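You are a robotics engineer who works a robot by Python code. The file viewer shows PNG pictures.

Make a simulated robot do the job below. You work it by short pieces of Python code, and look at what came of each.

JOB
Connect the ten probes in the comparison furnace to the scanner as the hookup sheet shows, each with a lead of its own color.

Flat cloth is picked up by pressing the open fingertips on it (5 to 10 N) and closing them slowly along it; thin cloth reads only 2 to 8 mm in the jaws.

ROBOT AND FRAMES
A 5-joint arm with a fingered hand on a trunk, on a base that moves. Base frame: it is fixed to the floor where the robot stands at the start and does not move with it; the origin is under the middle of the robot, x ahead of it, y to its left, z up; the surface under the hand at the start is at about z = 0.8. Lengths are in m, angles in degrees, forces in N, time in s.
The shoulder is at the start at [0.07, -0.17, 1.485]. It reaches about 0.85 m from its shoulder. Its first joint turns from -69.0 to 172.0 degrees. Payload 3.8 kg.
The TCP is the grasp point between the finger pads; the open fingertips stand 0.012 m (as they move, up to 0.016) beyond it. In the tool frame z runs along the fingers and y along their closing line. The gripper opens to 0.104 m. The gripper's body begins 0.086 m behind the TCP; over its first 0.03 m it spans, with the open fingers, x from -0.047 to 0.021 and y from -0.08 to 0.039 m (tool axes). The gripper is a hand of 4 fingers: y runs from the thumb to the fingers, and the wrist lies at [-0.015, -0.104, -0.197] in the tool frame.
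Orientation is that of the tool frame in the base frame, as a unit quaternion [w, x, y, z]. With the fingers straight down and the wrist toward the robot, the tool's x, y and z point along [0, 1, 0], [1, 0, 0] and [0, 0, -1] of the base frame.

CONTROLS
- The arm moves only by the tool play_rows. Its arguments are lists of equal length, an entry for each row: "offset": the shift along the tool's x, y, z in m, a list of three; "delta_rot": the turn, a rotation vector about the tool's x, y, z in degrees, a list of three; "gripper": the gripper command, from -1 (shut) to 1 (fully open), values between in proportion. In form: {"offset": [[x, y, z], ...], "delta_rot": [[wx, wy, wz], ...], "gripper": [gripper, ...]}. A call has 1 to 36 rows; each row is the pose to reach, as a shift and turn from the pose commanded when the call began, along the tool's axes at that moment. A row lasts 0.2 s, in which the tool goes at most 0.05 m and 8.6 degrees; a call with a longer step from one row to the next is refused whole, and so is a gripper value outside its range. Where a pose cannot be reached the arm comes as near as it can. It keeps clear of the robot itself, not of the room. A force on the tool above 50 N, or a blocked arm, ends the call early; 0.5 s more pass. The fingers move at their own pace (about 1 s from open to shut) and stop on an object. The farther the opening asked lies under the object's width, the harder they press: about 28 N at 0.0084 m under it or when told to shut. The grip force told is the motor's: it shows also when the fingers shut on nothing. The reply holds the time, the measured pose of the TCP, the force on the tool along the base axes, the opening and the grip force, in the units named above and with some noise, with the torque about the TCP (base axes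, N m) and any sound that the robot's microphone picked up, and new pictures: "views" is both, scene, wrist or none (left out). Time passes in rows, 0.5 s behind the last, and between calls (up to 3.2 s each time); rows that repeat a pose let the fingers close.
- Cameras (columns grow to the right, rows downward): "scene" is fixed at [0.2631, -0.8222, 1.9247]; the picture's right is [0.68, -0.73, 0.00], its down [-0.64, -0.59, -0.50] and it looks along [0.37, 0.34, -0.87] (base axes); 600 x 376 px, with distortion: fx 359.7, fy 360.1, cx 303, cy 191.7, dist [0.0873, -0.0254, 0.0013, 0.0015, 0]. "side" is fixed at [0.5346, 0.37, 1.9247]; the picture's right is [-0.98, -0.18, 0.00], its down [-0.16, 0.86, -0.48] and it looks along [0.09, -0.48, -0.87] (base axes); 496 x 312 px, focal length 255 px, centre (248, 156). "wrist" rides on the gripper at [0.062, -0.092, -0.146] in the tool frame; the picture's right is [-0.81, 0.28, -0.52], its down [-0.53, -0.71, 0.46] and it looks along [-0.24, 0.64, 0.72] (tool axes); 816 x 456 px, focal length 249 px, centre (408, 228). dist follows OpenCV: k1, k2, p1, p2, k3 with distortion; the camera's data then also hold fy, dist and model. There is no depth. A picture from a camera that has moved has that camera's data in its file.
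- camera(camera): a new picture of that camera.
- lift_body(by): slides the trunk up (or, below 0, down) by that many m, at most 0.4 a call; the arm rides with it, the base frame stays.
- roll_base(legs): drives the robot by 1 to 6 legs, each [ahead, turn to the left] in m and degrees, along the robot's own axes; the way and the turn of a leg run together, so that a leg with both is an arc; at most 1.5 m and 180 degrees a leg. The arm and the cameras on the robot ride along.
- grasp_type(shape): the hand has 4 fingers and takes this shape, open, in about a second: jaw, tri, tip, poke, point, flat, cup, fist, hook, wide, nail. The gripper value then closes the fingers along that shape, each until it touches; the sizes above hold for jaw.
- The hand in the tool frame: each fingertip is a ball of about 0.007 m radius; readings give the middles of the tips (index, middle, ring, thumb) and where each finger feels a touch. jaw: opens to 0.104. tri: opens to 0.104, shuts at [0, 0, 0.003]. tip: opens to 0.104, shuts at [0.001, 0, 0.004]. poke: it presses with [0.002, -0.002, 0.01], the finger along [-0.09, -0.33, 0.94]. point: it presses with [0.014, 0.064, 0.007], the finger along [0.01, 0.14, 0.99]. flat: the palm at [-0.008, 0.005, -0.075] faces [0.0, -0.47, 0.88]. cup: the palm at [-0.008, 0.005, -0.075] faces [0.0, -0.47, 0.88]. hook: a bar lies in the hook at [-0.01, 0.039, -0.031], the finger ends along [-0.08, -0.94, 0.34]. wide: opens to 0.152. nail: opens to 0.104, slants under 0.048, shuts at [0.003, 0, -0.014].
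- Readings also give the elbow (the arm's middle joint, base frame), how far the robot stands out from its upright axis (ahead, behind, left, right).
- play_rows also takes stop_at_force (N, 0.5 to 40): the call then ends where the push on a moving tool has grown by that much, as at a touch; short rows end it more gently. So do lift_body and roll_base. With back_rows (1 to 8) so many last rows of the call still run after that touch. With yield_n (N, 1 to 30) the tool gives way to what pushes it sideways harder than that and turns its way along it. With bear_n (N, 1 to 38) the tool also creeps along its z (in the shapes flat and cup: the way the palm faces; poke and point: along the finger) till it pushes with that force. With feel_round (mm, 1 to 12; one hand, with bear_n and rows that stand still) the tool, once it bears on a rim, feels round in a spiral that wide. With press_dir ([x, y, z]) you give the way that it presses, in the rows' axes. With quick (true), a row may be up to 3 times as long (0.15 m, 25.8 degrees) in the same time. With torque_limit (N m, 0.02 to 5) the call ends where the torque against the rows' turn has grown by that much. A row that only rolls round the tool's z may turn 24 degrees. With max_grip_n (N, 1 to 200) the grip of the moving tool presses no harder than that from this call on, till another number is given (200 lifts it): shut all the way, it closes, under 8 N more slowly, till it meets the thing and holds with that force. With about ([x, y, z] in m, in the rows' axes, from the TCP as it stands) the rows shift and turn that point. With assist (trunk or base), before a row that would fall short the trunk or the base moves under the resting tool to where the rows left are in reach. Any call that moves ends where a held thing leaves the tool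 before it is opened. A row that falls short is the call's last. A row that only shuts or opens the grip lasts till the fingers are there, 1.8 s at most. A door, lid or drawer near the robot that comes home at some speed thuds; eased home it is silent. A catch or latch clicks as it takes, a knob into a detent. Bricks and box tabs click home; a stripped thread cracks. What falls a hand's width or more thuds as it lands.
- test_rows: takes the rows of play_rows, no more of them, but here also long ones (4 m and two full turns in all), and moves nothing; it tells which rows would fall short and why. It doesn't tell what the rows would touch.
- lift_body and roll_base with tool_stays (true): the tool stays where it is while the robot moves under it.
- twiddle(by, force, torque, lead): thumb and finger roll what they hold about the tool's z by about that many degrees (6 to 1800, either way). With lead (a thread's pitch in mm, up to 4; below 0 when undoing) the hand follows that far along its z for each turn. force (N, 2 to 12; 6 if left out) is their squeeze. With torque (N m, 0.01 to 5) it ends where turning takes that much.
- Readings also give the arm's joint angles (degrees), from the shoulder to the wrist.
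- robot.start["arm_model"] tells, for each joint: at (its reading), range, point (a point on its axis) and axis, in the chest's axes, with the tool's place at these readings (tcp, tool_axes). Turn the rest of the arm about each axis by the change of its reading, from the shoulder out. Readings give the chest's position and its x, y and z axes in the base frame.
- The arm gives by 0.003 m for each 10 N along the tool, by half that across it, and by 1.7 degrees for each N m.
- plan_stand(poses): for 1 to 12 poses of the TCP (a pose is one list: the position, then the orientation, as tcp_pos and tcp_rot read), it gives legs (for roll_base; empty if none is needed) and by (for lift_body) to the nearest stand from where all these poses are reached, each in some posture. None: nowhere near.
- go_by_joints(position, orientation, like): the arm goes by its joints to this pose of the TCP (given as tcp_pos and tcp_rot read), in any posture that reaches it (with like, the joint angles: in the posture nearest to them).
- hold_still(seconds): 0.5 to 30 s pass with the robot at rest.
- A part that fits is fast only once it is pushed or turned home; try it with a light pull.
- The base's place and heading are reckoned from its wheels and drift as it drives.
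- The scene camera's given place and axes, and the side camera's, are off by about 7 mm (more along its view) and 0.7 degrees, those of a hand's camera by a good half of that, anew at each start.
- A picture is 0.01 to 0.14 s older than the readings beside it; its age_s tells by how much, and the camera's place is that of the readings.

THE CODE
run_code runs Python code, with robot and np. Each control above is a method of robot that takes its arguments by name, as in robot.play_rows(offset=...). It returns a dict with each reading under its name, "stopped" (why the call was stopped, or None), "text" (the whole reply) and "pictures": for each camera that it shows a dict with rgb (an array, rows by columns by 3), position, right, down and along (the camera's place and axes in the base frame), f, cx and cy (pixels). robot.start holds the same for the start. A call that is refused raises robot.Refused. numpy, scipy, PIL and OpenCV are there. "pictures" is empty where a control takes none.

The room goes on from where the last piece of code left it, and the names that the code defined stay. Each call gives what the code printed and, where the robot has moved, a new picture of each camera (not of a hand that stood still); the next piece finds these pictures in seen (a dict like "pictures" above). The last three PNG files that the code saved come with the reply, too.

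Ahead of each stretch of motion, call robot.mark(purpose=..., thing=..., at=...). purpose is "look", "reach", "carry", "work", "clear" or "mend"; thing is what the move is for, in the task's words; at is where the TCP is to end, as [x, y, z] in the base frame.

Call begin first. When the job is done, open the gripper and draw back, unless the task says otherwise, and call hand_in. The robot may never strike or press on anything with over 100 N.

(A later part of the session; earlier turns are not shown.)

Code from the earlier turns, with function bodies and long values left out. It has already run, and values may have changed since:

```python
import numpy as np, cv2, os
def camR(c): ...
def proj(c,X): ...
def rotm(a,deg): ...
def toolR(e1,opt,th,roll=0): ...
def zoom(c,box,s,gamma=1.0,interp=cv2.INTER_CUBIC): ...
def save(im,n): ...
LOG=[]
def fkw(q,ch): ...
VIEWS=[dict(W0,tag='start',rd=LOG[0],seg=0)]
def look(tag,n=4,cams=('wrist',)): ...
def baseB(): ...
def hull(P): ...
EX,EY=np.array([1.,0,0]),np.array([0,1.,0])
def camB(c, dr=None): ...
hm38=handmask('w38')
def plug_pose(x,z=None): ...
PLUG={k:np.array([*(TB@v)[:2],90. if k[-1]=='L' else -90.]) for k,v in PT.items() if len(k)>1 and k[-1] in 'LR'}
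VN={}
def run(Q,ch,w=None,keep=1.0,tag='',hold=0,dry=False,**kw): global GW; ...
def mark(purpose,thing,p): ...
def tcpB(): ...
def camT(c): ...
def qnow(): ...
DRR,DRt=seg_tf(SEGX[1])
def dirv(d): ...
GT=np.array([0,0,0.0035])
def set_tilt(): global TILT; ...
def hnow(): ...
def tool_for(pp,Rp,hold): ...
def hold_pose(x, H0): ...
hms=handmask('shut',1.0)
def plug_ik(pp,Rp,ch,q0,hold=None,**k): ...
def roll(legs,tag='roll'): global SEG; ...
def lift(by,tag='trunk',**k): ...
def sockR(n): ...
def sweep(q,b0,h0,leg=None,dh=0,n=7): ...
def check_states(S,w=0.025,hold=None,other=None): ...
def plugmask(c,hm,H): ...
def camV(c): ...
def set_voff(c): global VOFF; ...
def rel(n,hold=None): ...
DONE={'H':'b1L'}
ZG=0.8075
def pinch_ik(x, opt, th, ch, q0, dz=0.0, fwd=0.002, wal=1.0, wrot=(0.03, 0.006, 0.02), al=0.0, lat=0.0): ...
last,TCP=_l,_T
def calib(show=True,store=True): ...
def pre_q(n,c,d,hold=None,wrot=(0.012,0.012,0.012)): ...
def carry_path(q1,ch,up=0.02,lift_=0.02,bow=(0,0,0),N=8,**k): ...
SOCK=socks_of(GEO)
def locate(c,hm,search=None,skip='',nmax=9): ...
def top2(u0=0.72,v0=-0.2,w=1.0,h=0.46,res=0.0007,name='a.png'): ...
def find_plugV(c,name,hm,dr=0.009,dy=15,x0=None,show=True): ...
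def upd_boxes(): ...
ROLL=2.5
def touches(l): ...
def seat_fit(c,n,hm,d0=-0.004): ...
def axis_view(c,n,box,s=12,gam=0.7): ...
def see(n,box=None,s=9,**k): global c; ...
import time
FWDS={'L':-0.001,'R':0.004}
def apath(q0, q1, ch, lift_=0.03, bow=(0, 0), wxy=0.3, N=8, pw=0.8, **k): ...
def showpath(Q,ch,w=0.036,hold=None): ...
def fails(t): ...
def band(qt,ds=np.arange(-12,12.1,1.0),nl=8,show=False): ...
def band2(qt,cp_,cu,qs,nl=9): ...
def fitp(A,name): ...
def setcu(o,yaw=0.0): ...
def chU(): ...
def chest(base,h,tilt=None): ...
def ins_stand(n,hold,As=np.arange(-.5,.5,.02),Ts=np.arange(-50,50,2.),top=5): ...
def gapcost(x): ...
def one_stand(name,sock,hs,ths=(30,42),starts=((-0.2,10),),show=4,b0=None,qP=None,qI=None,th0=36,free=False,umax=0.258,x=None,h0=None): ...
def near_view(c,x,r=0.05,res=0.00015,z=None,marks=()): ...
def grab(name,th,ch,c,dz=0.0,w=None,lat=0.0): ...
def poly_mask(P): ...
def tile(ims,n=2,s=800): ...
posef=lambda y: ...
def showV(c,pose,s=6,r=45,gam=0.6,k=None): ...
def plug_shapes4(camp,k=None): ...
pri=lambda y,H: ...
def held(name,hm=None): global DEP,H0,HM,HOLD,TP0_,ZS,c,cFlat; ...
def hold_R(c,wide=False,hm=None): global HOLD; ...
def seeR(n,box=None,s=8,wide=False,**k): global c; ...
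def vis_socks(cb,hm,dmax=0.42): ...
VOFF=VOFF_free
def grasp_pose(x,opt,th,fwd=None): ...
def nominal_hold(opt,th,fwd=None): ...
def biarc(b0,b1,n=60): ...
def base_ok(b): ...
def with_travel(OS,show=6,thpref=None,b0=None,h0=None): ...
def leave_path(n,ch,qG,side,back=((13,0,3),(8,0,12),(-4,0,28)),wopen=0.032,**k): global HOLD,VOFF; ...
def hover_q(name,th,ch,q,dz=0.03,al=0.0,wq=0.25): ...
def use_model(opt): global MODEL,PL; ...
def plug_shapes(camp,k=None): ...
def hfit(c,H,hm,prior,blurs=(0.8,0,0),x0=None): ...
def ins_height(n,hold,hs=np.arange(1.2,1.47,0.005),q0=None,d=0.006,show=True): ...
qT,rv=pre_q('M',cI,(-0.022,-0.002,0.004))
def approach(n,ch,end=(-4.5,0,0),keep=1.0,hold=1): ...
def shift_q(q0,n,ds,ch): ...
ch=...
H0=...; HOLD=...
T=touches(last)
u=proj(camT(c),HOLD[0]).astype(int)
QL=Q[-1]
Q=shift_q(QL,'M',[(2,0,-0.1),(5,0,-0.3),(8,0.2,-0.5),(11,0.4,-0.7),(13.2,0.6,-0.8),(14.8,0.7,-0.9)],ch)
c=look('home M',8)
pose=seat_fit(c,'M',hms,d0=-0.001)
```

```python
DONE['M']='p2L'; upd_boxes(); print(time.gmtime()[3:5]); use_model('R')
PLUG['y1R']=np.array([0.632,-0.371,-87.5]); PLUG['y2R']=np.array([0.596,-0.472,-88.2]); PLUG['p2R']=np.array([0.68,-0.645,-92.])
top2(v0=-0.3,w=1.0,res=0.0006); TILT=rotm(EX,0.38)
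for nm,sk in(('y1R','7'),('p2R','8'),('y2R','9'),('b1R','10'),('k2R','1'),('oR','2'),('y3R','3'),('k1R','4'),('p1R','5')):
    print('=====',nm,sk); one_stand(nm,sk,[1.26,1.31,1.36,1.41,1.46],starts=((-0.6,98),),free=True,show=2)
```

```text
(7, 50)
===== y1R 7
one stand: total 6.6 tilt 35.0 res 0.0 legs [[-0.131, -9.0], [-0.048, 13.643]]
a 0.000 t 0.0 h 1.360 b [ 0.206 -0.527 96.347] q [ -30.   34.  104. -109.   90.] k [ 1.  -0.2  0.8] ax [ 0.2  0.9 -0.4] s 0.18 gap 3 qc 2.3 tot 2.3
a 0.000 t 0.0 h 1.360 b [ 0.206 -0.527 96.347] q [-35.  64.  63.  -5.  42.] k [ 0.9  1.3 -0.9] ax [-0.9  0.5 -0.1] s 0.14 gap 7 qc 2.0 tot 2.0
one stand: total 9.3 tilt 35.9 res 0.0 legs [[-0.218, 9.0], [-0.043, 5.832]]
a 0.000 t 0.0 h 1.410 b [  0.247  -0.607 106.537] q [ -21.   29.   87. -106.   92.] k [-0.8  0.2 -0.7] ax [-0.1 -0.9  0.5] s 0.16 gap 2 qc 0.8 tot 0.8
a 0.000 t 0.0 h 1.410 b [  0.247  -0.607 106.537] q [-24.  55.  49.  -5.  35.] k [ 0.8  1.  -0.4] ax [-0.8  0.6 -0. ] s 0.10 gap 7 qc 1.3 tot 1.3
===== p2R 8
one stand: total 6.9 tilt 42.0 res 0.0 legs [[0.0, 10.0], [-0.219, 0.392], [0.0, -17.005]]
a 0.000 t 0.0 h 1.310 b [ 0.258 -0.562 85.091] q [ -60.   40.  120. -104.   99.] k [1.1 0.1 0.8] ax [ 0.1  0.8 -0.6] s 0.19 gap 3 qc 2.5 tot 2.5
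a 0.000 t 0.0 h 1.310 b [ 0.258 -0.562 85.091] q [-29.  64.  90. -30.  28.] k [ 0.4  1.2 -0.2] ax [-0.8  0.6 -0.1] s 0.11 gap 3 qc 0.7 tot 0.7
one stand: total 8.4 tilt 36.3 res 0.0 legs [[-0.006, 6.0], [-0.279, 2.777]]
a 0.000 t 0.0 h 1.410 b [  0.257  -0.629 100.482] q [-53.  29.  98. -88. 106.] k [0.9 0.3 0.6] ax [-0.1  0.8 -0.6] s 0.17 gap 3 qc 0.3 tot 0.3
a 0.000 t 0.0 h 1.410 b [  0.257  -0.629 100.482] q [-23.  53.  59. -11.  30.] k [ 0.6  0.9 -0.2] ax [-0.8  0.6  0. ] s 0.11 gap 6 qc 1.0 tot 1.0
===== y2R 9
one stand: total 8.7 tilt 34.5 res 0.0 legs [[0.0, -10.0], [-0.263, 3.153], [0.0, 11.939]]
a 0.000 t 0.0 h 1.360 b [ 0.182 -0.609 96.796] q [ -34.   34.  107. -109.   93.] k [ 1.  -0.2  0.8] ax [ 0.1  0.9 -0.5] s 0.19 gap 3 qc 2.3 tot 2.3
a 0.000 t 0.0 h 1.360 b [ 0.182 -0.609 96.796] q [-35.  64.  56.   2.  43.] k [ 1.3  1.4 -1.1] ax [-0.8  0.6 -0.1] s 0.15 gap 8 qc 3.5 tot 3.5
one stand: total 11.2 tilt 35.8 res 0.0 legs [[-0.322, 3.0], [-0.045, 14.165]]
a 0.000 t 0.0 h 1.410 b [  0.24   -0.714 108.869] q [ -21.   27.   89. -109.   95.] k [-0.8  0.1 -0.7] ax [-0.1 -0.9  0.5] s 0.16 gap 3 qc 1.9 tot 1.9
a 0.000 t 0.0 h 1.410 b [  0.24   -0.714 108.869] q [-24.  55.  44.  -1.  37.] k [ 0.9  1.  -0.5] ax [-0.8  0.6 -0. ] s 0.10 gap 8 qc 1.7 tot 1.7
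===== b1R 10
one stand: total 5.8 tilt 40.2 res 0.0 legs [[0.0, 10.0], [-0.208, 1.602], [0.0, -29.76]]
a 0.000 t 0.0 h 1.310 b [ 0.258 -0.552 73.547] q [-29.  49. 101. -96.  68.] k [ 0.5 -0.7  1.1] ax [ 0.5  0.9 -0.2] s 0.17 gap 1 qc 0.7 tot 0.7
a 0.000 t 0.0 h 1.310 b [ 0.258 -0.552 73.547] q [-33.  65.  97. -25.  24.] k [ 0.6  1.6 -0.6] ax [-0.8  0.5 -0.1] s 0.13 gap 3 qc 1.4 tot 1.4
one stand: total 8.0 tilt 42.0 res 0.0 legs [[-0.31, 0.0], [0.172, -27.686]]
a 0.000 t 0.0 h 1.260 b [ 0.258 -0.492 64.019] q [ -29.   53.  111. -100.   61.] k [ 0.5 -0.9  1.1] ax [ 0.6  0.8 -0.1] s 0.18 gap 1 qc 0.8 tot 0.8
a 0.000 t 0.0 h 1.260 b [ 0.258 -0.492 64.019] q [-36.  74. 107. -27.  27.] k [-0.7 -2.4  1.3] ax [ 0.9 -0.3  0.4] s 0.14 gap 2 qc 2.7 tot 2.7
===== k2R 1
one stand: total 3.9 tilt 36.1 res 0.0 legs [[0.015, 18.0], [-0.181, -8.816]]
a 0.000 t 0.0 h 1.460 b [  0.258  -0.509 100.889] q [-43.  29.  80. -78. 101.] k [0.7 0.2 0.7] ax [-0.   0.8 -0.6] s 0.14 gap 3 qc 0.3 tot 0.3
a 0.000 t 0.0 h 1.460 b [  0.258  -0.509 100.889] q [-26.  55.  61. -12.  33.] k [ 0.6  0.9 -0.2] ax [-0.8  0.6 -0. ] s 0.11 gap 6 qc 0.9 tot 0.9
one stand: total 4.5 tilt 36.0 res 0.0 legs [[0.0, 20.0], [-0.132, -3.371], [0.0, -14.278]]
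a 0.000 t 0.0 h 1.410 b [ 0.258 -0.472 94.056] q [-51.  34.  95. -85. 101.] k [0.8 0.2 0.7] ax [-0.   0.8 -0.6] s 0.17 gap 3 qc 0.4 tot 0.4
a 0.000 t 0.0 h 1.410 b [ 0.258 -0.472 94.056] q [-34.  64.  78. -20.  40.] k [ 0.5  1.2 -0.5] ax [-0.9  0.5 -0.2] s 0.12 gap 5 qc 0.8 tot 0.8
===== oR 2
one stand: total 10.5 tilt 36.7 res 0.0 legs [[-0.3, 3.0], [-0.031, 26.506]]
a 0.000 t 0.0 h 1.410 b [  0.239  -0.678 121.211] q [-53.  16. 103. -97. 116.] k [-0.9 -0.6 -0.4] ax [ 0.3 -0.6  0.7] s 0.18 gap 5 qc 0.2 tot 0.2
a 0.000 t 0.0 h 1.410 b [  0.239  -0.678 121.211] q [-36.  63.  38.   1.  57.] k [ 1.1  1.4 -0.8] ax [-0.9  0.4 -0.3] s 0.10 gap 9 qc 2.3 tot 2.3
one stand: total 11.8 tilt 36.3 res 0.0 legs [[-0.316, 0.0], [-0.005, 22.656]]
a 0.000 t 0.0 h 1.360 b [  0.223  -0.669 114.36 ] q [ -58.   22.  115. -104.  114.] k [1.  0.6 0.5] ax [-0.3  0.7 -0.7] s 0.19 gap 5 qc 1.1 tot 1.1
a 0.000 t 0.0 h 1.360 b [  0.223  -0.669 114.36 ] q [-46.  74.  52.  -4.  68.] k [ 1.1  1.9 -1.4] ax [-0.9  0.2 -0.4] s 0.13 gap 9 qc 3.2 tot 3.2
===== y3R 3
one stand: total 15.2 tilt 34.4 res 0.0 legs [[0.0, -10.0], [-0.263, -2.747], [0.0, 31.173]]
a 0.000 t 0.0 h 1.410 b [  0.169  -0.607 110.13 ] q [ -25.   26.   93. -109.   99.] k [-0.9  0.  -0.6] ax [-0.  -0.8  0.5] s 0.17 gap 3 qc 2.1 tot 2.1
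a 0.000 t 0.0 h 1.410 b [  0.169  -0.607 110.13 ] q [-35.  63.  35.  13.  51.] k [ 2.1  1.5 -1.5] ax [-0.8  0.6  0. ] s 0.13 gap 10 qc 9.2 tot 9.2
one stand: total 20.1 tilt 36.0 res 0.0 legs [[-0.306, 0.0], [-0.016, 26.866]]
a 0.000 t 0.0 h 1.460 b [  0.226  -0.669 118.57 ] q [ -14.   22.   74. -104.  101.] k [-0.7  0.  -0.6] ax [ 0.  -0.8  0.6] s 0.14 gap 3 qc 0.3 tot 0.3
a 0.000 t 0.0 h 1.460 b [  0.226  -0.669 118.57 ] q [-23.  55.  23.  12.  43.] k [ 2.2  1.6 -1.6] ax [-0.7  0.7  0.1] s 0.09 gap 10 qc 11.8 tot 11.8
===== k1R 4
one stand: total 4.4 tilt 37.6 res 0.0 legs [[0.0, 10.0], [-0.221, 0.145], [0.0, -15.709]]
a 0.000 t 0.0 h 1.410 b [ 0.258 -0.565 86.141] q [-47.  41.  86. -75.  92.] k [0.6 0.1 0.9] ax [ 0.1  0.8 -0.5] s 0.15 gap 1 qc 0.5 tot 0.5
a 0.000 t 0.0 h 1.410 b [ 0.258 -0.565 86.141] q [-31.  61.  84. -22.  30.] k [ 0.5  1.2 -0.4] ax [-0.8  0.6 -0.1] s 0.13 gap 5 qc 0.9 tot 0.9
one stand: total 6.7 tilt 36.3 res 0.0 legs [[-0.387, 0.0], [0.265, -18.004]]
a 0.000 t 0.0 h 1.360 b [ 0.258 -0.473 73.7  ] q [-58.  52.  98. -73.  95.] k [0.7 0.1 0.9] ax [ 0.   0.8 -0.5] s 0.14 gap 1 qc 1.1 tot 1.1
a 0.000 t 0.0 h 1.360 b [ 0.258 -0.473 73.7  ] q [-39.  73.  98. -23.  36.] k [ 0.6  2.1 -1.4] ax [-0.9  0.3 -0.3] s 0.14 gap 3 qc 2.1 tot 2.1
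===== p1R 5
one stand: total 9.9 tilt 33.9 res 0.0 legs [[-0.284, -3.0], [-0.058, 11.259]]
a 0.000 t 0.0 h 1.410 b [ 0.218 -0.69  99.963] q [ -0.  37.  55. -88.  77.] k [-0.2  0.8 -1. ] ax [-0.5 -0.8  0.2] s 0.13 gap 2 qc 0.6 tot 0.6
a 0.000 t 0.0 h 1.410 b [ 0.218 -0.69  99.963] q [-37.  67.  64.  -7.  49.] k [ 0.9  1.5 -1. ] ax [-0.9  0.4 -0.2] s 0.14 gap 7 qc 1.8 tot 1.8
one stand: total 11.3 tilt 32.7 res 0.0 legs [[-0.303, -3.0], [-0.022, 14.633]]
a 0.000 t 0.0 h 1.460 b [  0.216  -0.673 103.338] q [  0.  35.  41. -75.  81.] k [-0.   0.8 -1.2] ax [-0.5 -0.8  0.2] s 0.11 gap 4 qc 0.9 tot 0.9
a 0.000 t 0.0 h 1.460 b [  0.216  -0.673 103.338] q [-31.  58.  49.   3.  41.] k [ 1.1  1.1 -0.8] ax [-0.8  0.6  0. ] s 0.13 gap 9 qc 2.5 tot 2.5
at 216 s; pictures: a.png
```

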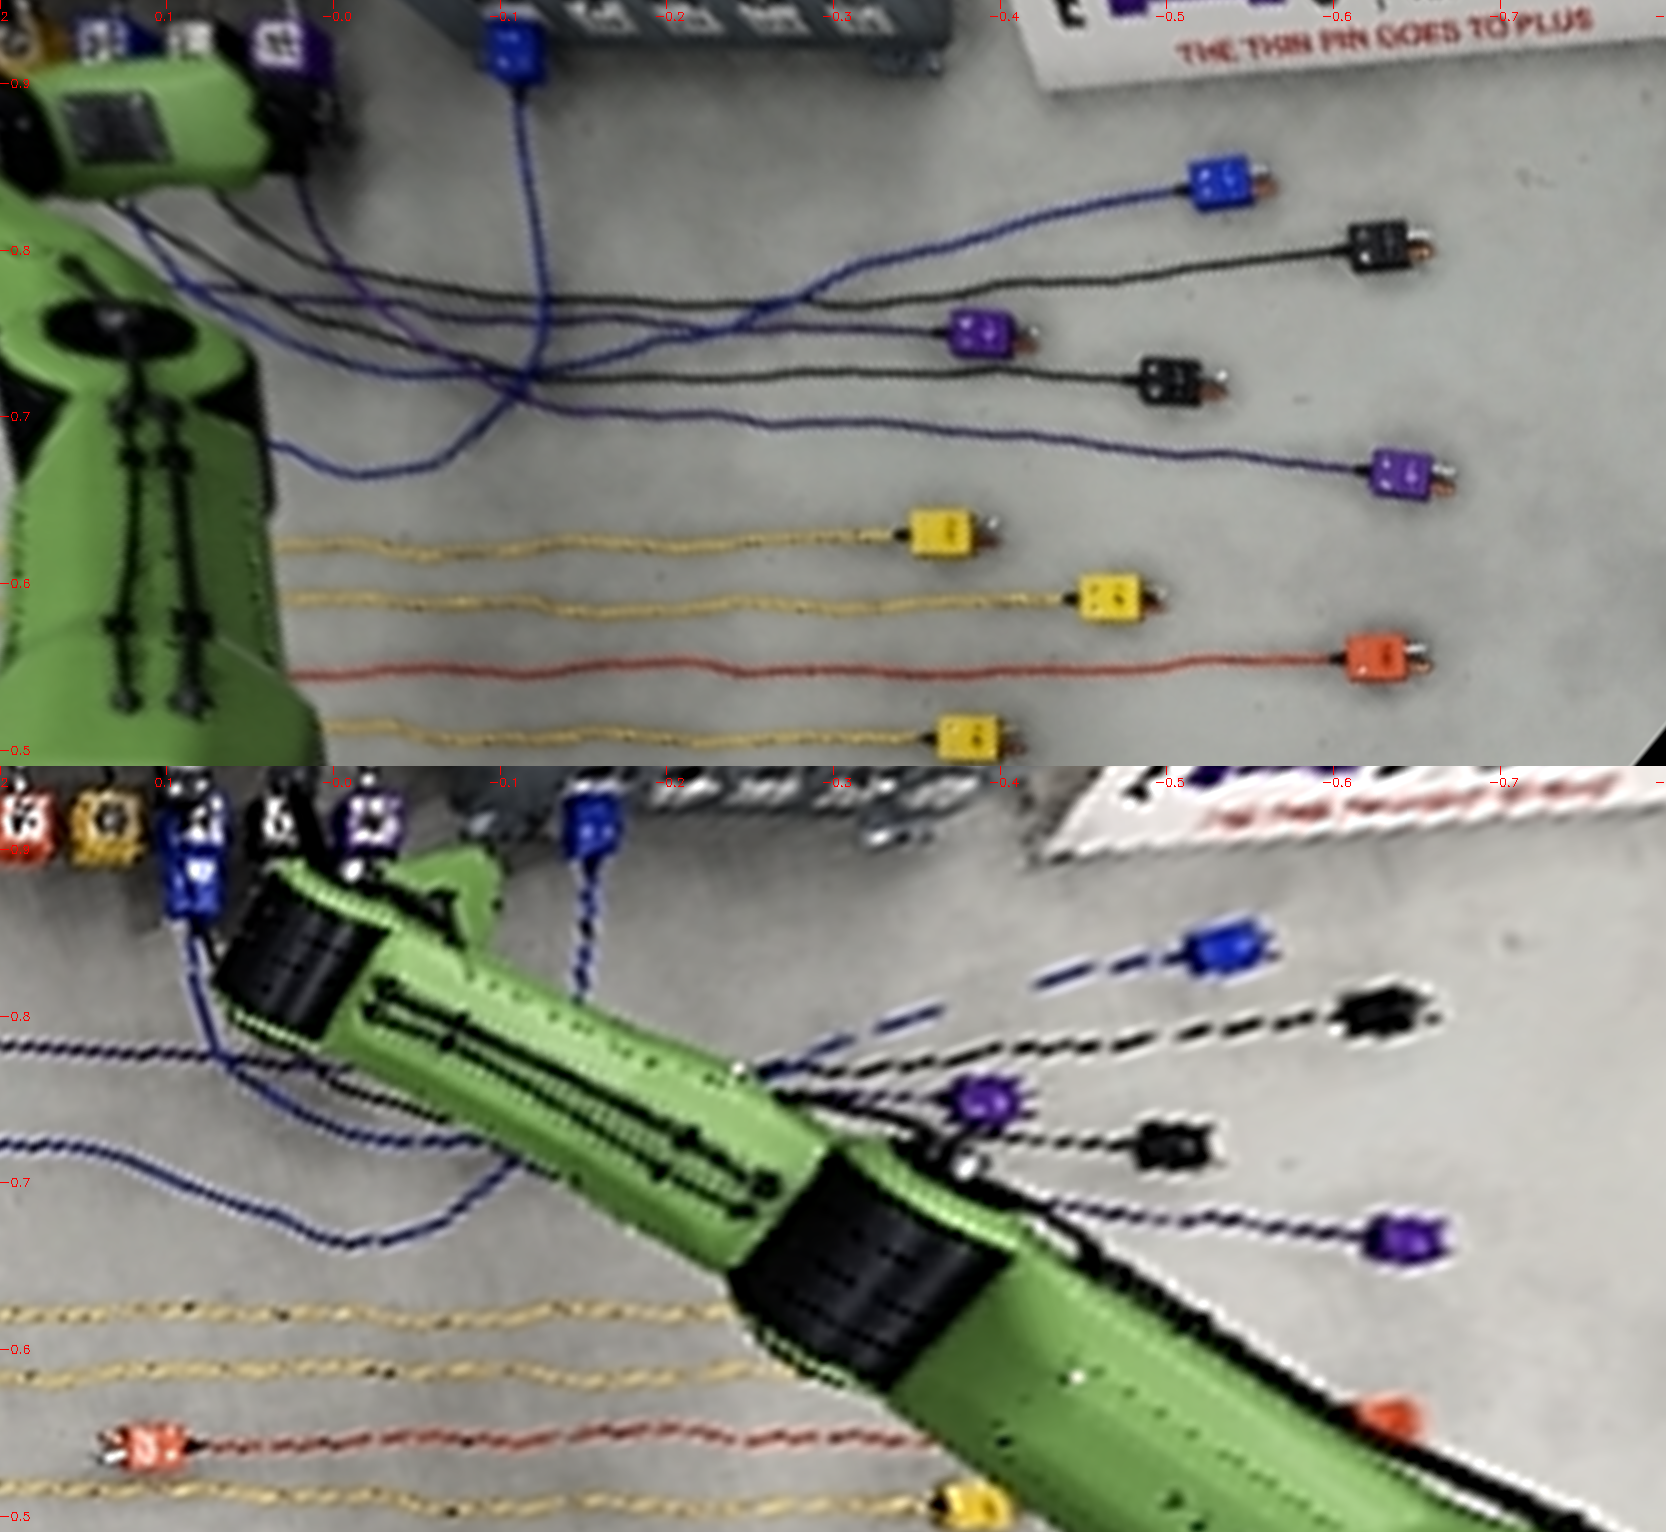

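```python
def base_ok(b):
    dl=lambda v0,v1:np.hypot(max(0.5-b[0],0),max(v0-b[1],b[1]-v1,0))
    return 0.04<=b[0]<=0.262 and dl(-0.895,-0.835)>0.338 and dl(0.39,0.58)>0.338 and b[1]>-0.85
OS=one_stand('y1R','7',[1.36,1.37,1.38,1.39,1.40,1.41],starts=((-0.23,10),),show=4)
```

```text
one stand: total 5.4 tilt 34.5 res 0.0 legs [[-0.251, 13.051]]
a 0.000 t 0.0 h 1.390 b [  0.249  -0.597 104.755] q [ -24.   30.   94. -109.   93.] k [-0.9  0.2 -0.7] ax [-0.1 -0.9  0.5] s 0.17 gap 3 qc 2.2 tot 2.2
a 0.000 t 0.0 h 1.390 b [  0.249  -0.597 104.755] q [-30.  59.  58.  -8.  41.] k [ 0.7  1.1 -0.5] ax [-0.8  0.5 -0.1] s 0.12 gap 7 qc 1.1 tot 1.1
one stand: total 5.6 tilt 33.2 res 0.0 legs [[-0.23, 10.918]]
a 0.000 t 0.0 h 1.380 b [  0.242  -0.576 102.622] q [ -27.   31.   99. -109.   94.] k [ 0.9 -0.2  0.7] ax [ 0.1  0.9 -0.5] s 0.18 gap 3 qc 2.2 tot 2.2
a 0.000 t 0.0 h 1.380 b [  0.242  -0.576 102.622] q [-34.  61.  61.  -7.  45.] k [ 0.7  1.2 -0.6] ax [-0.9  0.5 -0.1] s 0.13 gap 7 qc 1.3 tot 1.3
one stand: total 6.0 tilt 32.0 res 0.0 legs [[-0.212, 8.911]]
a 0.000 t 0.0 h 1.370 b [  0.236  -0.559 100.615] q [ -30.   32.  103. -109.   94.] k [ 1.  -0.2  0.7] ax [ 0.1  0.9 -0.4] s 0.18 gap 3 qc 2.2 tot 2.2
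a 0.000 t 0.0 h 1.370 b [  0.236  -0.559 100.615] q [-37.  64.  64.  -6.  48.] k [ 0.8  1.3 -0.9] ax [-0.9  0.4 -0.1] s 0.14 gap 7 qc 1.5 tot 1.5
one stand: total 6.5 tilt 30.8 res 0.0 legs [[-0.197, 6.955]]
a 0.000 t 0.0 h 1.360 b [ 0.231 -0.544 98.659] q [ -32.   33.  107. -109.   95.] k [ 1.  -0.1  0.8] ax [ 0.1  0.9 -0.4] s 0.19 gap 3 qc 2.2 tot 2.2
a 0.000 t 0.0 h 1.360 b [ 0.231 -0.544 98.659] q [-39.  67.  66.  -6.  50.] k [-0.9 -1.5  1.1] ax [ 0.9 -0.4  0.1] s 0.15 gap 7 qc 1.9 tot 1.9
at 216 s; pictures: none, as the robot has not moved
```

```python
def grasp_pose(x,opt,th,fwd=None):
    e1=dirv(x[2]); R=rotm(e1,-ROLL if opt=='L' else 0.0)@toolR(dirv(x[2]+(-2.0 if opt=='L' else 0.0)),opt,th); G=np.array([x[0],x[1],ZG])+e1*FWDS[opt]; return G-R@GT,R
_,TH,cP,cI,LEGS,_=OS[0]; NAME='y1R'; chP=chest(cP['b'],cP['h']); qH=hover_q(NAME,TH,chP,cP['q'],dz=0.028,al=0.004); print(qH.round())
QL=Q[-1]; Q0=shift_q(QL,'M',[(-4,-0.3,0.3),(-7.5,-1.2,0.8),(-7.5,-1.2,0.8),(-8.5,-1.8,3),(-10,-2,8)],ch)
mark('clear','purple lead plug in probe M',tcpB()[0]+[-0.01,0,0.09])
r=run(Q0,ch,w=[0,0,0.03,0.03,0.03],tag='release M'); lift(cP['h']-hnow()); ch=calib()
Q=apath(qnow(),qH,ch,lift_=0.025,wxy=0.15); showpath(Q,ch); b=baseB()
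for a,t in LEGS: print(check_states(sweep(qH,b,hnow(),leg=(a,t)),0.036))
run(Q,ch,keep=0,dry=True)
```

```text
[ -29.   33.  104. -111.   93.]
[release M] 5 rows; miss mm [ 1.6 -1.6  0.2] deg [ 0.01 -0.08  0.09]
tcpB [ 0.8632 -0.0056  0.8534] q [  27.3   43.9   41.6 -103.1  152.6] F [-0.4571  0.3333  1.3   ] w 0.031 ff 0.1 base [ 0.213 -0.348 91.704] tilt [0.12 0.01] stop None
tcpB [ 0.8622 -0.0058  0.9352] q [  27.4   43.8   41.4 -102.9  152.6] F [-0.3273  0.1512 -0.2   ] w 0.031 ff 0.0 base [ 0.213 -0.348 91.704] tilt [0.14 0.02] stop None
calib dp [-0.1  0.1  2.5] dr [-0.  -0.1  0. ] err 2.5 bias [-0.3 -0.3  0.4 -0.2  0.3]
[[0.85, -0.02, 0.94], [0.84, -0.03, 0.93], [0.83, -0.05, 0.92], [0.81, -0.06, 0.91], [0.79, -0.09, 0.9], [0.75, -0.11, 0.89], [0.7, -0.15, 0.87], [0.65, -0.2, 0.85], [0.63, -0.22, 0.84]]
[[24.0, 44.0, 46.0, -106.0, 149.0], [8.0, 45.0, 65.0, -109.0, 131.0], [-7.0, 44.0, 82.0, -109.0, 115.0], [-22.0, 40.0, 99.0, -109.0, 100.0], [-29.0, 33.0, 104.0, -111.0, 93.0]]
18 rows gear 0.055 scanner bench 0.029 arm 0.21 max gap 0.003
gear 0.194 plug 6 bench 0.030 arm 0.21
dry ok 18 (np.float64(0.038117772631859795), np.float64(6.621813866416068))
at 219 s; pictures: scene, wrist, side
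```

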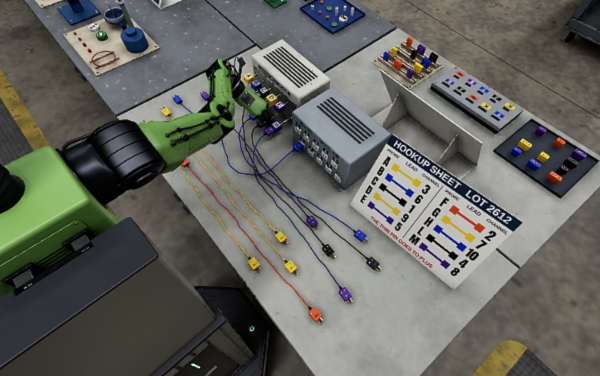

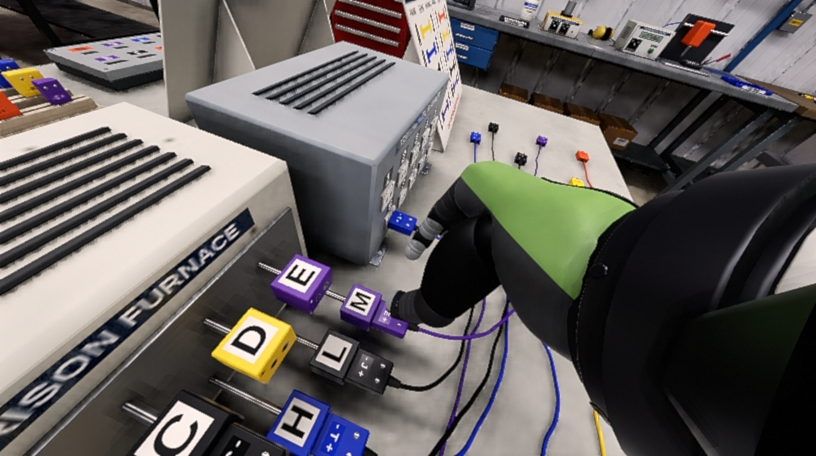

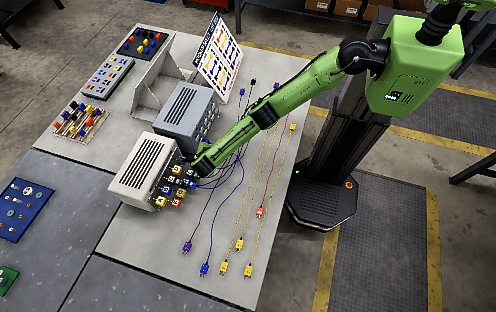

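```python
def at_hover(name):
    global c,ch,TH,cP
    c=look('hover '+name,8); locate(c,hm38); set_tilt(); PLUG[name]=find_plugV(c,name,hm38,dr=0.012); ch=calib(); print('GT from plug',((tcpB()[0]+tcpB()[1]@GT-[*PLUG[name][:2],ZG])*1000).round(1))
    for th in(TH-3,TH,TH+3):
        q,e,rv=pinch_ik(PLUG[name],name[-1],th,ch,cP['q'],wrot=(0.03,0.02,0.012)); print('theta',round(th,1),q.round(),rv.round(1))
    ft=np.array(last['fingertips'])[[0,3]]; p_,R_=grasp_pose(PLUG[name],name[-1],TH); save(np.hstack([near_view(c,PLUG[name],marks=p_+ft@R_.T),cv2.resize(showV(c,plug_pose(PLUG[name]),8,36),(666,666))]),'a.png')
mark('reach','yellow lead, free plug for channel 7',fkw(qH,chP)[2])
r=run(Q,ch,w=0.034,keep=0,tag='swing')
if r is not None and not r['stopped']: roll(biarc(baseB(),cP['b'])[1]); at_hover(NAME)
```

```text
[swing] 18 rows; miss mm [-1.7  1.6 -2.7] deg [0.07 0.33 0.04]
tcpB [ 0.6298 -0.2208  0.8379] q [ -28.5   32.4  103.6 -111.    93.1] F [0.463 0.275 1.   ] w 0.0335 ff 0.0 base [ 0.213 -0.348 91.704] tilt [0.11 0.01] stop None
tcpB [ 0.6268 -0.3713  0.8375] q [ -28.6   32.5  104.1 -111.4   93.2] F [0.1571 0.9356 0.4   ] w 0.0335 ff 0.1 base [  0.247  -0.591 104.304] tilt [0.23 0.13] stop None
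located: shift [-5.7  3.9  0.8] view [-0.   0.   0.1  0.3 -0.2  0. ] px {'4': 0.11, '5': 0.05, '8': 0.04, '9': 0.12}
y1R [  0.631   -0.3693 -88.1081] sd [0.05 0.07 0.16] rms 0.031 seen 0.95 moved [-1.   1.7 -0.6]
calib dp [1.4 0.6 2.5] dr [ 0. -0.  0.] err 1.2 bias [-1.1 -0.   0.6  0.4  0.7]
GT from plug [-4.5 -3.7 27.1]
theta 31.5 [ -27.   31.   96. -107.   97.] [ 0.2 -0.1  0.8]
theta 34.5 [ -24.   30.   94. -109.   94.] [ 0.1 -0.   0.2]
theta 37.5 [ -22.   30.   91. -110.   92.] [-0.1  0.1 -0.5]
at 226 s; pictures: scene, wrist, side, a.png
```

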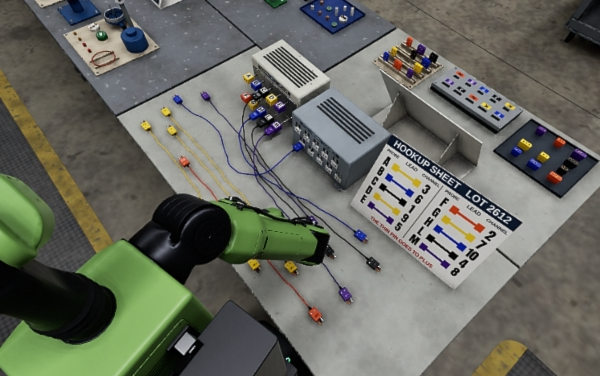

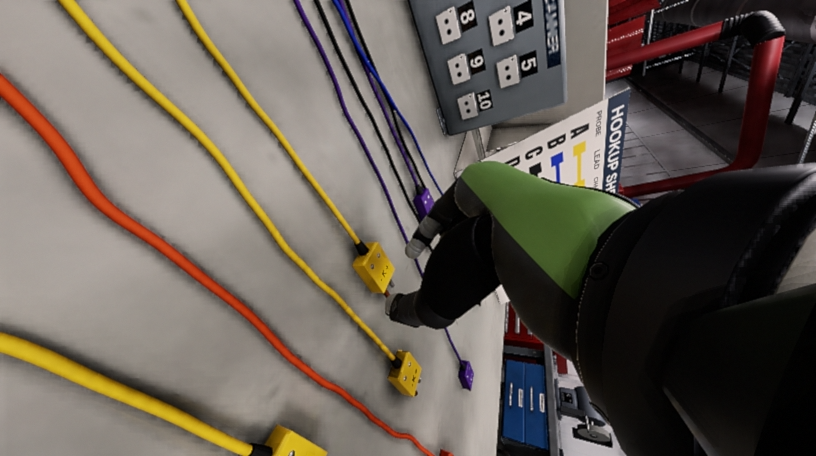

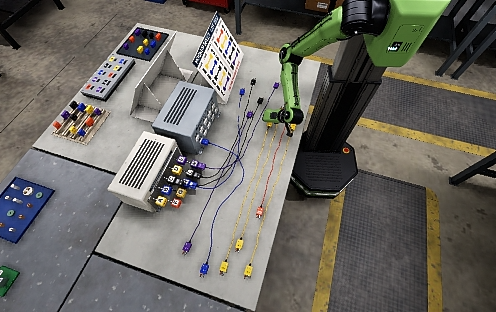

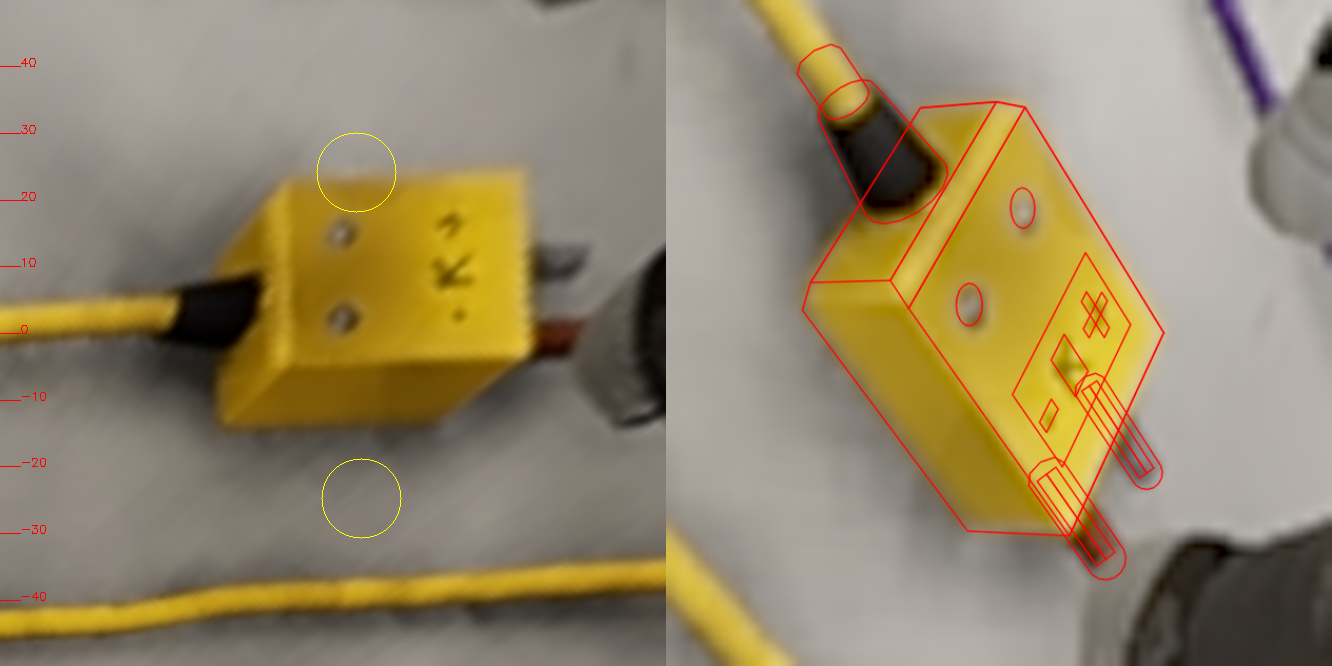

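```python
def plan_carry(n,d=(-0.026,0,0.004),**k):
    global cI,qT,Q,ch
    ch=calib(); Hn=hold_pose(np.r_[0,0,0,H0[1]@np.radians([-0.5,-1.5,-2])],H0); cI=dict(cI,b=baseB(),h=hnow())
    q,e,rv=plug_ik(SOCK[n]-[0.008,0,0],sockR(n),ch,cI['q'],Hn,wrot=(0.012,0.025,0.025)); print('at socket',q.round(),rv.round(1)); cI['q']=q
    qT,rv=pre_q(n,cI,d,Hn); Q=carry_path(qT,ch,**{**dict(up=0.028,lift_=0.035),**k}); showpath(Q,ch,0.025,HOLD); run(Q,ch,keep=0.3,dry=True)
TH=35.0; mark('reach','yellow lead, free plug for channel 7',grasp_pose(PLUG[NAME],'R',TH)[0])
r=grab(NAME,TH,ch,c,dz=-0.0005,w=0.034)
if r is not None: c=look('held '+NAME,8); held(NAME); plan_carry('7')
```

```text
end [ -24.   30.   93. -109.   94.] [-0. -0. -0.] [ 0.  -0.1  0. ]
[pinch y1R] 7 rows; miss mm [-0.4  0.1  1.3] deg [0.17 0.11 0.18]
tcpB [ 0.6307 -0.3711  0.8111] q [ -23.8   30.2   94.2 -109.8   93.4] F [-0.5915 -0.1008  2.6   ] w 0.0206 ff 13.5 base [  0.249  -0.595 105.071] tilt [0.21 0.04] stop None
['touch: [[0.0008, 0.0113, 0.0054], -, -, [-0.0001, -0.014, 0.0028]]']
located: shift [-0.4 -0.5  0. ] view [-0.1 -0.2 -0.2  0.6  0.2 -0.6] px {'5': 0.11, '9': 0.03, '10': 0.07}
y1R [  0.6293  -0.3691 -86.1264] sd [0.08 0.09 0.23] rms 0.037 seen 0.73 moved [-1.8  0.2  2. ]
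pinch in plug axes [-12.4   0.9   2.5] skew 1.8 touches in plug [[-11.6, 12.2, 0.5], [-13.2, -13.0, 3.1]]
calib dp [2.1 0.1 1.6] dr [-0.2 -0.1 -0.2] err 0.3 bias [-1.   0.   1.   0.1  0.4]
at socket [-30.  58.  57. -10.  42.] [-1.3  0.2 -0. ]
[[0.65, -0.35, 0.83], [0.7, -0.32, 0.85], [0.74, -0.28, 0.87], [0.77, -0.26, 0.87], [0.8, -0.24, 0.87], [0.82, -0.21, 0.87], [0.84, -0.2, 0.86], [0.86, -0.18, 0.86]]
[[-24.0, 33.0, 96.0, -111.0, 91.0], [-27.0, 46.0, 95.0, -94.0, 74.0], [-34.0, 56.0, 91.0, -68.0, 61.0], [-38.0, 61.0, 78.0, -34.0, 51.0]]
17 rows gear 0.009 plug 6 bench 0.019 arm 0.17 max gap 0.006
dry ok 17 (np.float64(0.032290984765921765), np.float64(6.933011526760048))
at 229 s; pictures: scene, wrist, side, a.png
```

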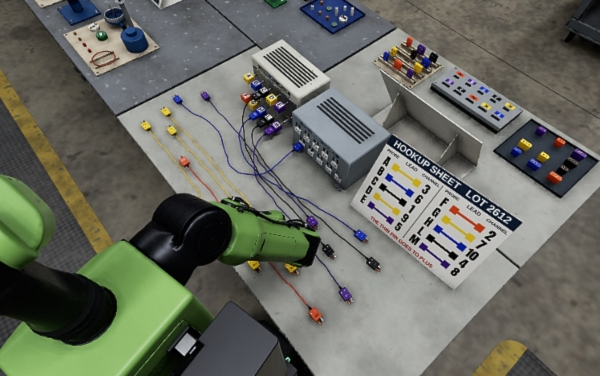

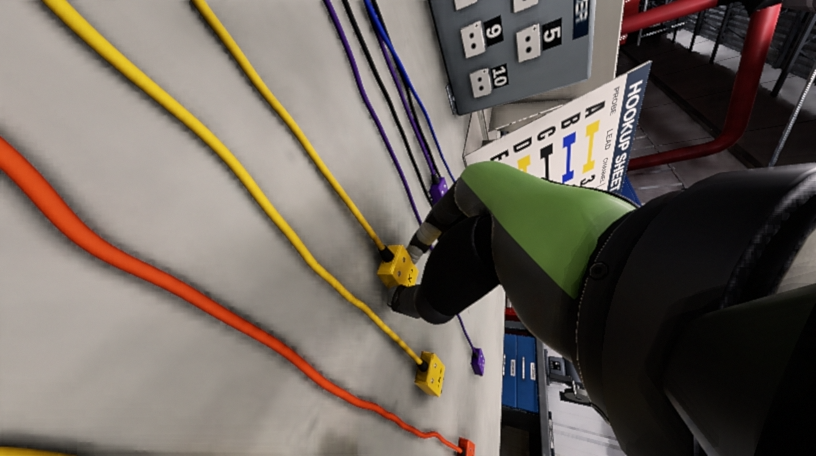

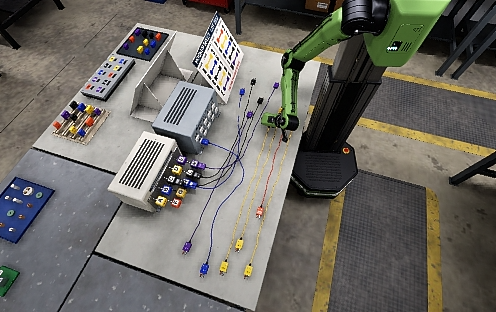

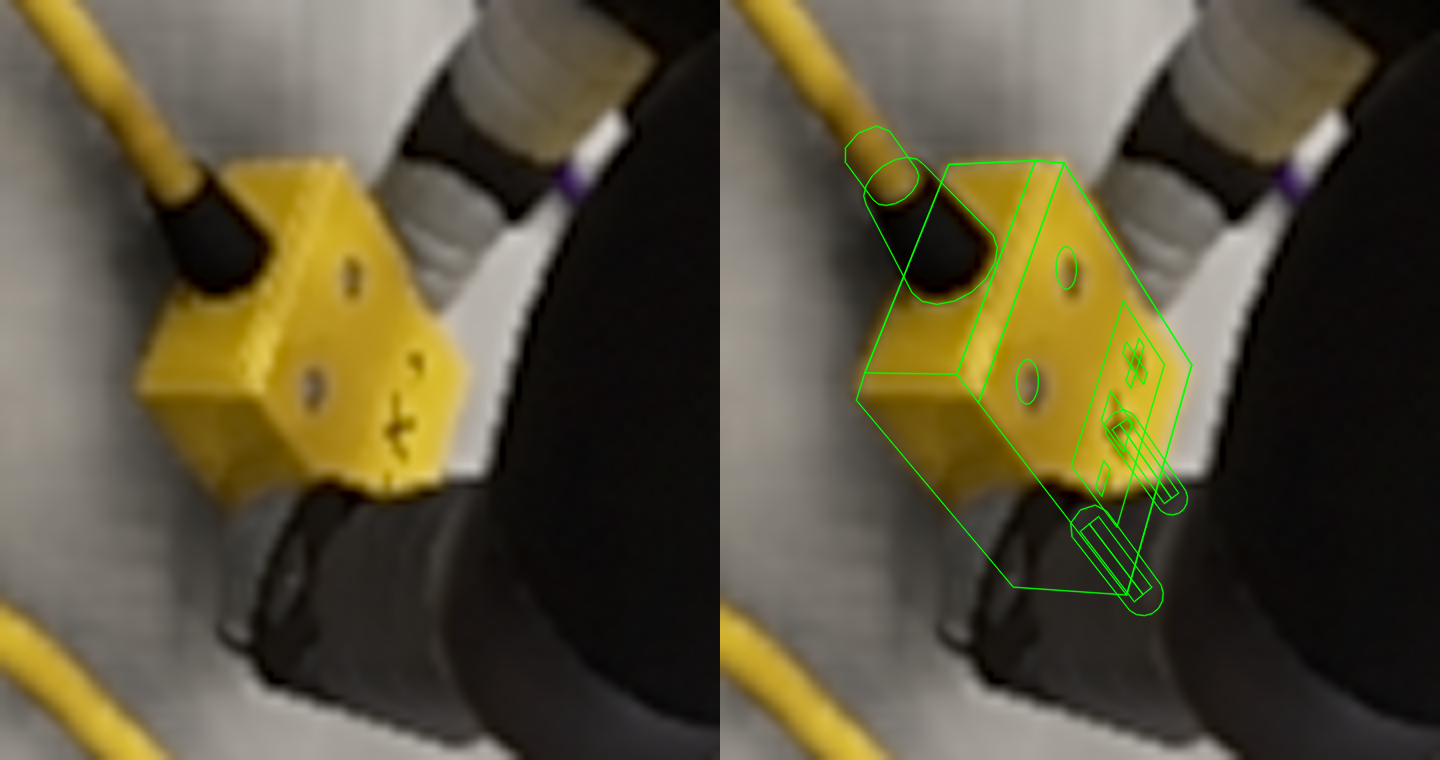

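```python
for i,l in enumerate(LOG):
    if l.get('finger_force',0)>3:
        f=np.array(l['fingertips']); print(i,l['tag'],l['clock'],'ff',l['finger_force'],'w',l['grip_width'],'F',round(float(np.linalg.norm(l['wrist_force'])),1),'idx',(f[0]*1000).round(1).tolist(),'th',(f[3]*1000).round(1).tolist())
```

```text
11 grip 35.2 ff 28.0 w 0.0229 F 2.8 idx [1.1, 17.4, 2.9] th [2.1, -16.3, 1.6]
12 lift 36.8 ff 12.4 w 0.0242 F 1.2 idx [-0.2, 18.7, 2.9] th [0.3, -16.3, 1.7]
13 roll 38.6 ff 12.8 w 0.0233 F 0.7 idx [-0.2, 18.7, 2.9] th [2.5, -17.1, 2.9]
14 swing 44.0 ff 12.3 w 0.0238 F 1.8 idx [-0.2, 18.7, 2.9] th [1.6, -16.5, 1.9]
15 roll 45.8 ff 12.6 w 0.0238 F 0.9 idx [-0.2, 18.7, 2.9] th [1.6, -16.5, 1.9]
16 rise 48.0 ff 12.5 w 0.0249 F 0.7 idx [-0.2, 18.7, 2.9] th [1.8, -17.7, 2.2]
17 trunk 50.8 ff 13.1 w 0.0249 F 1.1 idx [0.9, 17.2, 3.6] th [1.7, -16.7, 3.3]
18 line up 51.9 ff 12.5 w 0.0249 F 0.5 idx [0.9, 17.2, 3.6] th [1.7, -16.7, 3.3]
19 push 54.8 ff 28.6 w 0.0222 F 3.6 idx [0.9, 17.2, 3.6] th [2.4, -15.0, 2.0]
20 home 56.4 ff 27.6 w 0.0226 F 11.5 idx [0.9, 17.2, 3.6] th [0.5, -15.5, 2.3]
21 home2 57.8 ff 27.8 w 0.0227 F 16.3 idx [0.9, 17.2, 3.6] th [0.5, -15.5, 2.3]
27 pinch k1L 70.7 ff 19.1 w 0.0201 F 4.7 idx [-0.7, 17.5, 5.0] th [1.3, -20.1, 2.2]
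28 swing 75.4 ff 12.8 w 0.0206 F 1.0 idx [-0.3, 15.7, 3.7] th [2.5, -18.6, 3.0]
29 roll 77.7 ff 12.5 w 0.0202 F 0.5 idx [-0.3, 15.7, 3.7] th [0.4, -19.5, 4.3]
30 line up L 79.9 ff 12.2 w 0.0188 F 0.5 idx [-0.1, 17.3, 3.5] th [1.1, -17.9, 2.9]
31 nudge L 80.8 ff 12.9 w 0.0188 F 0.6 idx [-0.1, 17.3, 3.5] th [1.1, -17.9, 2.9]
32 enter L 82.7 ff 27.6 w 0.0185 F 4.5 idx [-0.3, 16.0, 4.2] th [0.2, -16.8, 2.3]
33 home L 84.5 ff 27.4 w 0.0182 F 13.4 idx [-0.3, 16.0, 4.2] th [-2.9, -17.0, 2.2]
34 home L 85.9 ff 27.3 w 0.0184 F 18.8 idx [0.4, 16.7, 3.1] th [-5.4, -16.1, 1.1]
36 home L 90.1 ff 28.0 w 0.0214 F 18.1 idx [-0.7, 19.7, 2.8] th [-3.4, -13.5, 2.2]
37 home L 91.0 ff 27.6 w 0.0209 F 19.5 idx [0.4, 19.2, 4.4] th [-6.5, -13.1, 2.1]
39 home L 94.5 ff 16.5 w 0.0104 F 14.2 idx [1.7, 9.8, 3.3] th [-1.5, -5.4, 0.0]
45 pinch k2L 105.2 ff 14.5 w 0.0178 F 7.7 idx [0.4, 17.1, 6.2] th [1.3, -20.3, 4.3]
46 swing 109.0 ff 12.7 w 0.0145 F 0.6 idx [0.1, 16.3, 3.6] th [0.2, -18.8, 4.1]
47 roll 111.5 ff 12.7 w 0.0146 F 0.6 idx [0.1, 16.3, 3.6] th [0.2, -18.8, 4.1]
48 line up C 113.9 ff 12.3 w 0.016 F 0.9 idx [0.1, 16.3, 3.6] th [1.3, -17.7, 3.5]
49 enter C 115.7 ff 27.9 w 0.0151 F 6.2 idx [0.9, 14.4, 3.7] th [-2.9, -16.1, 2.9]
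50 back off C 118.3 ff 12.8 w 0.0141 F 0.7 idx [-0.4, 14.9, 3.9] th [3.3, -15.8, 2.8]
51 set down 123.1 ff 12.6 w 0.0152 F 0.4 idx [-0.1, 13.4, 4.3] th [1.3, -17.3, 2.5]
55 pinch k2L 131.5 ff 27.9 w 0.0261 F 19.6 idx [0.7, 13.5, 2.9] th [2.2, -20.5, 2.5]
56 trunk 133.0 ff 13.1 w 0.0227 F 1.1 idx [1.9, 15.8, 3.5] th [2.2, -20.5, 2.5]
57 swing 135.6 ff 12.5 w 0.0212 F 1.0 idx [-0.2, 15.4, 4.0] th [5.6, -19.0, 3.4]
58 line up C 137.1 ff 12.5 w 0.0207 F 0.3 idx [1.4, 14.4, 4.1] th [3.6, -20.7, 2.8]
59 nudge C 138.6 ff 12.2 w 0.0207 F 0.6 idx [1.4, 14.4, 4.1] th [3.6, -20.7, 2.8]
60 enter C 139.8 ff 13.0 w 0.0214 F 1.1 idx [0.5, 14.5, 3.6] th [3.3, -19.8, 3.1]
61 enter C 140.9 ff 28.1 w 0.0204 F 5.1 idx [0.9, 14.7, 2.9] th [2.3, -19.1, 2.1]
62 home C 142.4 ff 27.7 w 0.0196 F 16.3 idx [0.3, 14.8, 2.5] th [-0.1, -18.3, 1.3]
70 pinch b2R 162.9 ff 28.2 w 0.0169 F 1.1 idx [-0.3, 15.0, 4.1] th [-1.9, -17.9, 2.9]
71 carry 167.3 ff 28.3 w 0.0168 F 1.0 idx [-0.3, 15.0, 4.1] th [-1.9, -17.9, 2.9]
72 line up 6 168.8 ff 27.2 w 0.0168 F 0.4 idx [-0.3, 15.0, 4.1] th [-1.9, -17.9, 2.9]
73 enter 6 170.2 ff 27.8 w 0.0168 F 1.2 idx [-0.3, 15.0, 4.1] th [-1.2, -17.9, 2.6]
74 enter 6 171.2 ff 27.4 w 0.0169 F 4.0 idx [-0.3, 15.0, 4.1] th [-1.2, -17.9, 2.6]
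75 home 6 172.5 ff 27.9 w 0.017 F 18.4 idx [1.6, 14.8, 3.9] th [0.1, -18.5, 3.0]
79 pinch p2L 185.7 ff 28.5 w 0.019 F 13.4 idx [5.3, 14.7, 4.9] th [2.8, -19.1, 3.1]
80 trunk 187.3 ff 12.8 w 0.0152 F 1.0 idx [0.2, 14.6, 4.2] th [-0.2, -18.9, 2.8]
81 carry 192.5 ff 13.2 w 0.0159 F 1.3 idx [-0.9, 15.3, 3.9] th [1.4, -19.4, 3.2]
82 line up M 194.1 ff 12.9 w 0.0149 F 0.7 idx [-0.9, 15.3, 3.9] th [0.6, -18.9, 3.2]
83 enter M 195.8 ff 23.9 w 0.0153 F 4.7 idx [-0.6, 16.5, 4.3] th [-0.6, -18.1, 2.2]
84 enter M 197.1 ff 24.8 w 0.0149 F 2.7 idx [4.9, 14.8, 5.1] th [-1.6, -17.8, 1.9]
85 back off M 199.0 ff 12.4 w 0.0157 F 1.0 idx [-0.5, 14.9, 4.1] th [4.2, -18.0, 3.1]
86 nudge M 200.9 ff 12.5 w 0.0152 F 0.8 idx [2.5, 14.7, 4.8] th [0.3, -16.8, 2.7]
87 nudge M 203.3 ff 12.6 w 0.015 F 1.1 idx [2.5, 14.7, 4.8] th [3.3, -18.0, 2.6]
88 nudge M 205.0 ff 12.6 w 0.0162 F 1.2 idx [0.9, 15.6, 4.5] th [6.3, -18.1, 3.2]
89 steady grip 206.1 ff 4.7 w 0.0158 F 0.2 idx [-0.4, 15.2, 4.4] th [1.9, -19.3, 3.0]
90 nudge M 208.0 ff 4.7 w 0.0146 F 1.0 idx [-0.1, 14.8, 5.7] th [0.9, -19.3, 3.6]
91 enter M 209.7 ff 4.3 w 0.0146 F 0.9 idx [-0.1, 14.8, 5.7] th [0.9, -19.3, 3.6]
92 enter M 211.0 ff 9.8 w 0.0146 F 4.3 idx [-0.1, 14.8, 5.7] th [1.5, -18.1, 2.9]
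93 regrip M 214.2 ff 28.3 w 0.0194 F 1.7 idx [1.0, 18.1, 3.9] th [0.1, -14.9, 1.1]
94 home M 215.9 ff 28.0 w 0.0188 F 14.7 idx [-0.2, 18.1, 4.2] th [-2.0, -14.4, 2.4]
99 pinch y1R 229.3 ff 13.5 w 0.0206 F 2.7 idx [1.5, 15.5, 3.9] th [-0.3, -19.3, 2.5]
at 229 s; pictures: none, as the robot has not moved
```

```python
def done_mask(c,hm):
    cb=camV(c) if any(v is c for v in VIEWS) and [i for i,v in enumerate(VIEWS) if v is c][0] in VN else camB(c); m=np.zeros((456,816),np.uint8)
    for n in DONE:
        Rs=sockR(n); P=np.vstack([P for lab,P in plug_shapes4(Rs.T@(cb['position']-SOCK[n])) if lab in('hull','boot')])@Rs.T+SOCK[n]
        if ((P-cb['position'])@cb['along']).min()>0.02: cv2.fillPoly(m,[np.round(hull(proj(cb,P))-0.5).astype(np.int32)],1)
    return hm*(cv2.dilate(m,np.ones((3,3),np.uint8))==0)
def seeR(n,box=None,s=8,wide=False,**k):
    global c
    c=look('at '+n,8); locate(c,done_mask(c,plugmask(c,HM,HOLD)),nmax=8); hold_R(c,wide=wide); set_voff(c); tp,rv=rel(n); u=proj(camT(c),HOLD[0]).astype(int)
    save(axis_view(c,n,box or (u[0]-50,u[1]-55,u[0]+45,u[1]+50),s),'a.png'); return tp
mark('carry','yellow lead plug to channel 7',fkw(qT,ch)[2])
r=run(Q,ch,keep=0.3,tag='carry')
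if r is not None: tp=seeR('7',wide=True); ch=calib()
```

```text
[carry] 17 rows; miss mm [-1.1 -3.6  0.7] deg [-0.56  0.   -0.13]
tcpB [ 0.8598 -0.1846  0.8558] q [-36.6  61.6  69.7 -19.5  48.7] F [ 0.1323 -0.1803  0.1   ] w 0.0209 ff 12.5 base [  0.249  -0.596 105.11 ] tilt [0.23 0.06] stop None
['touch: [[-0.0002, 0.0124, 0.004], -, -, [0.0011, -0.0132, 0.0032]]']
located: shift [ 4.4 -0.7 -0.7] view [ 0.1 -1.  -0.9  3.7  1.1 -0.9] px {'4': 0.16, '3': 0.2, '9': 0.2, '8': 0.18}
touch mid moved in plug [-0.55  0.25  0.53] turn from flat [ 1.8 -1.  -4. ] rms 0.038 tips moved [ 0.17 -1.4   0.29] touch line [ 1.2 -1.8]
pin tips from 7: mm [-26.44  -3.92   4.83] roll,pitch,yaw [-0.9  1.8 -3.5]
calib dp [ 1.9  4.2 -0.4] dr [ 0.5 -0.   0.1] err 0.8 bias [-0.8  0.2  1.1 -1.   0.3]
at 234 s; pictures: scene, wrist, side, a.png
```

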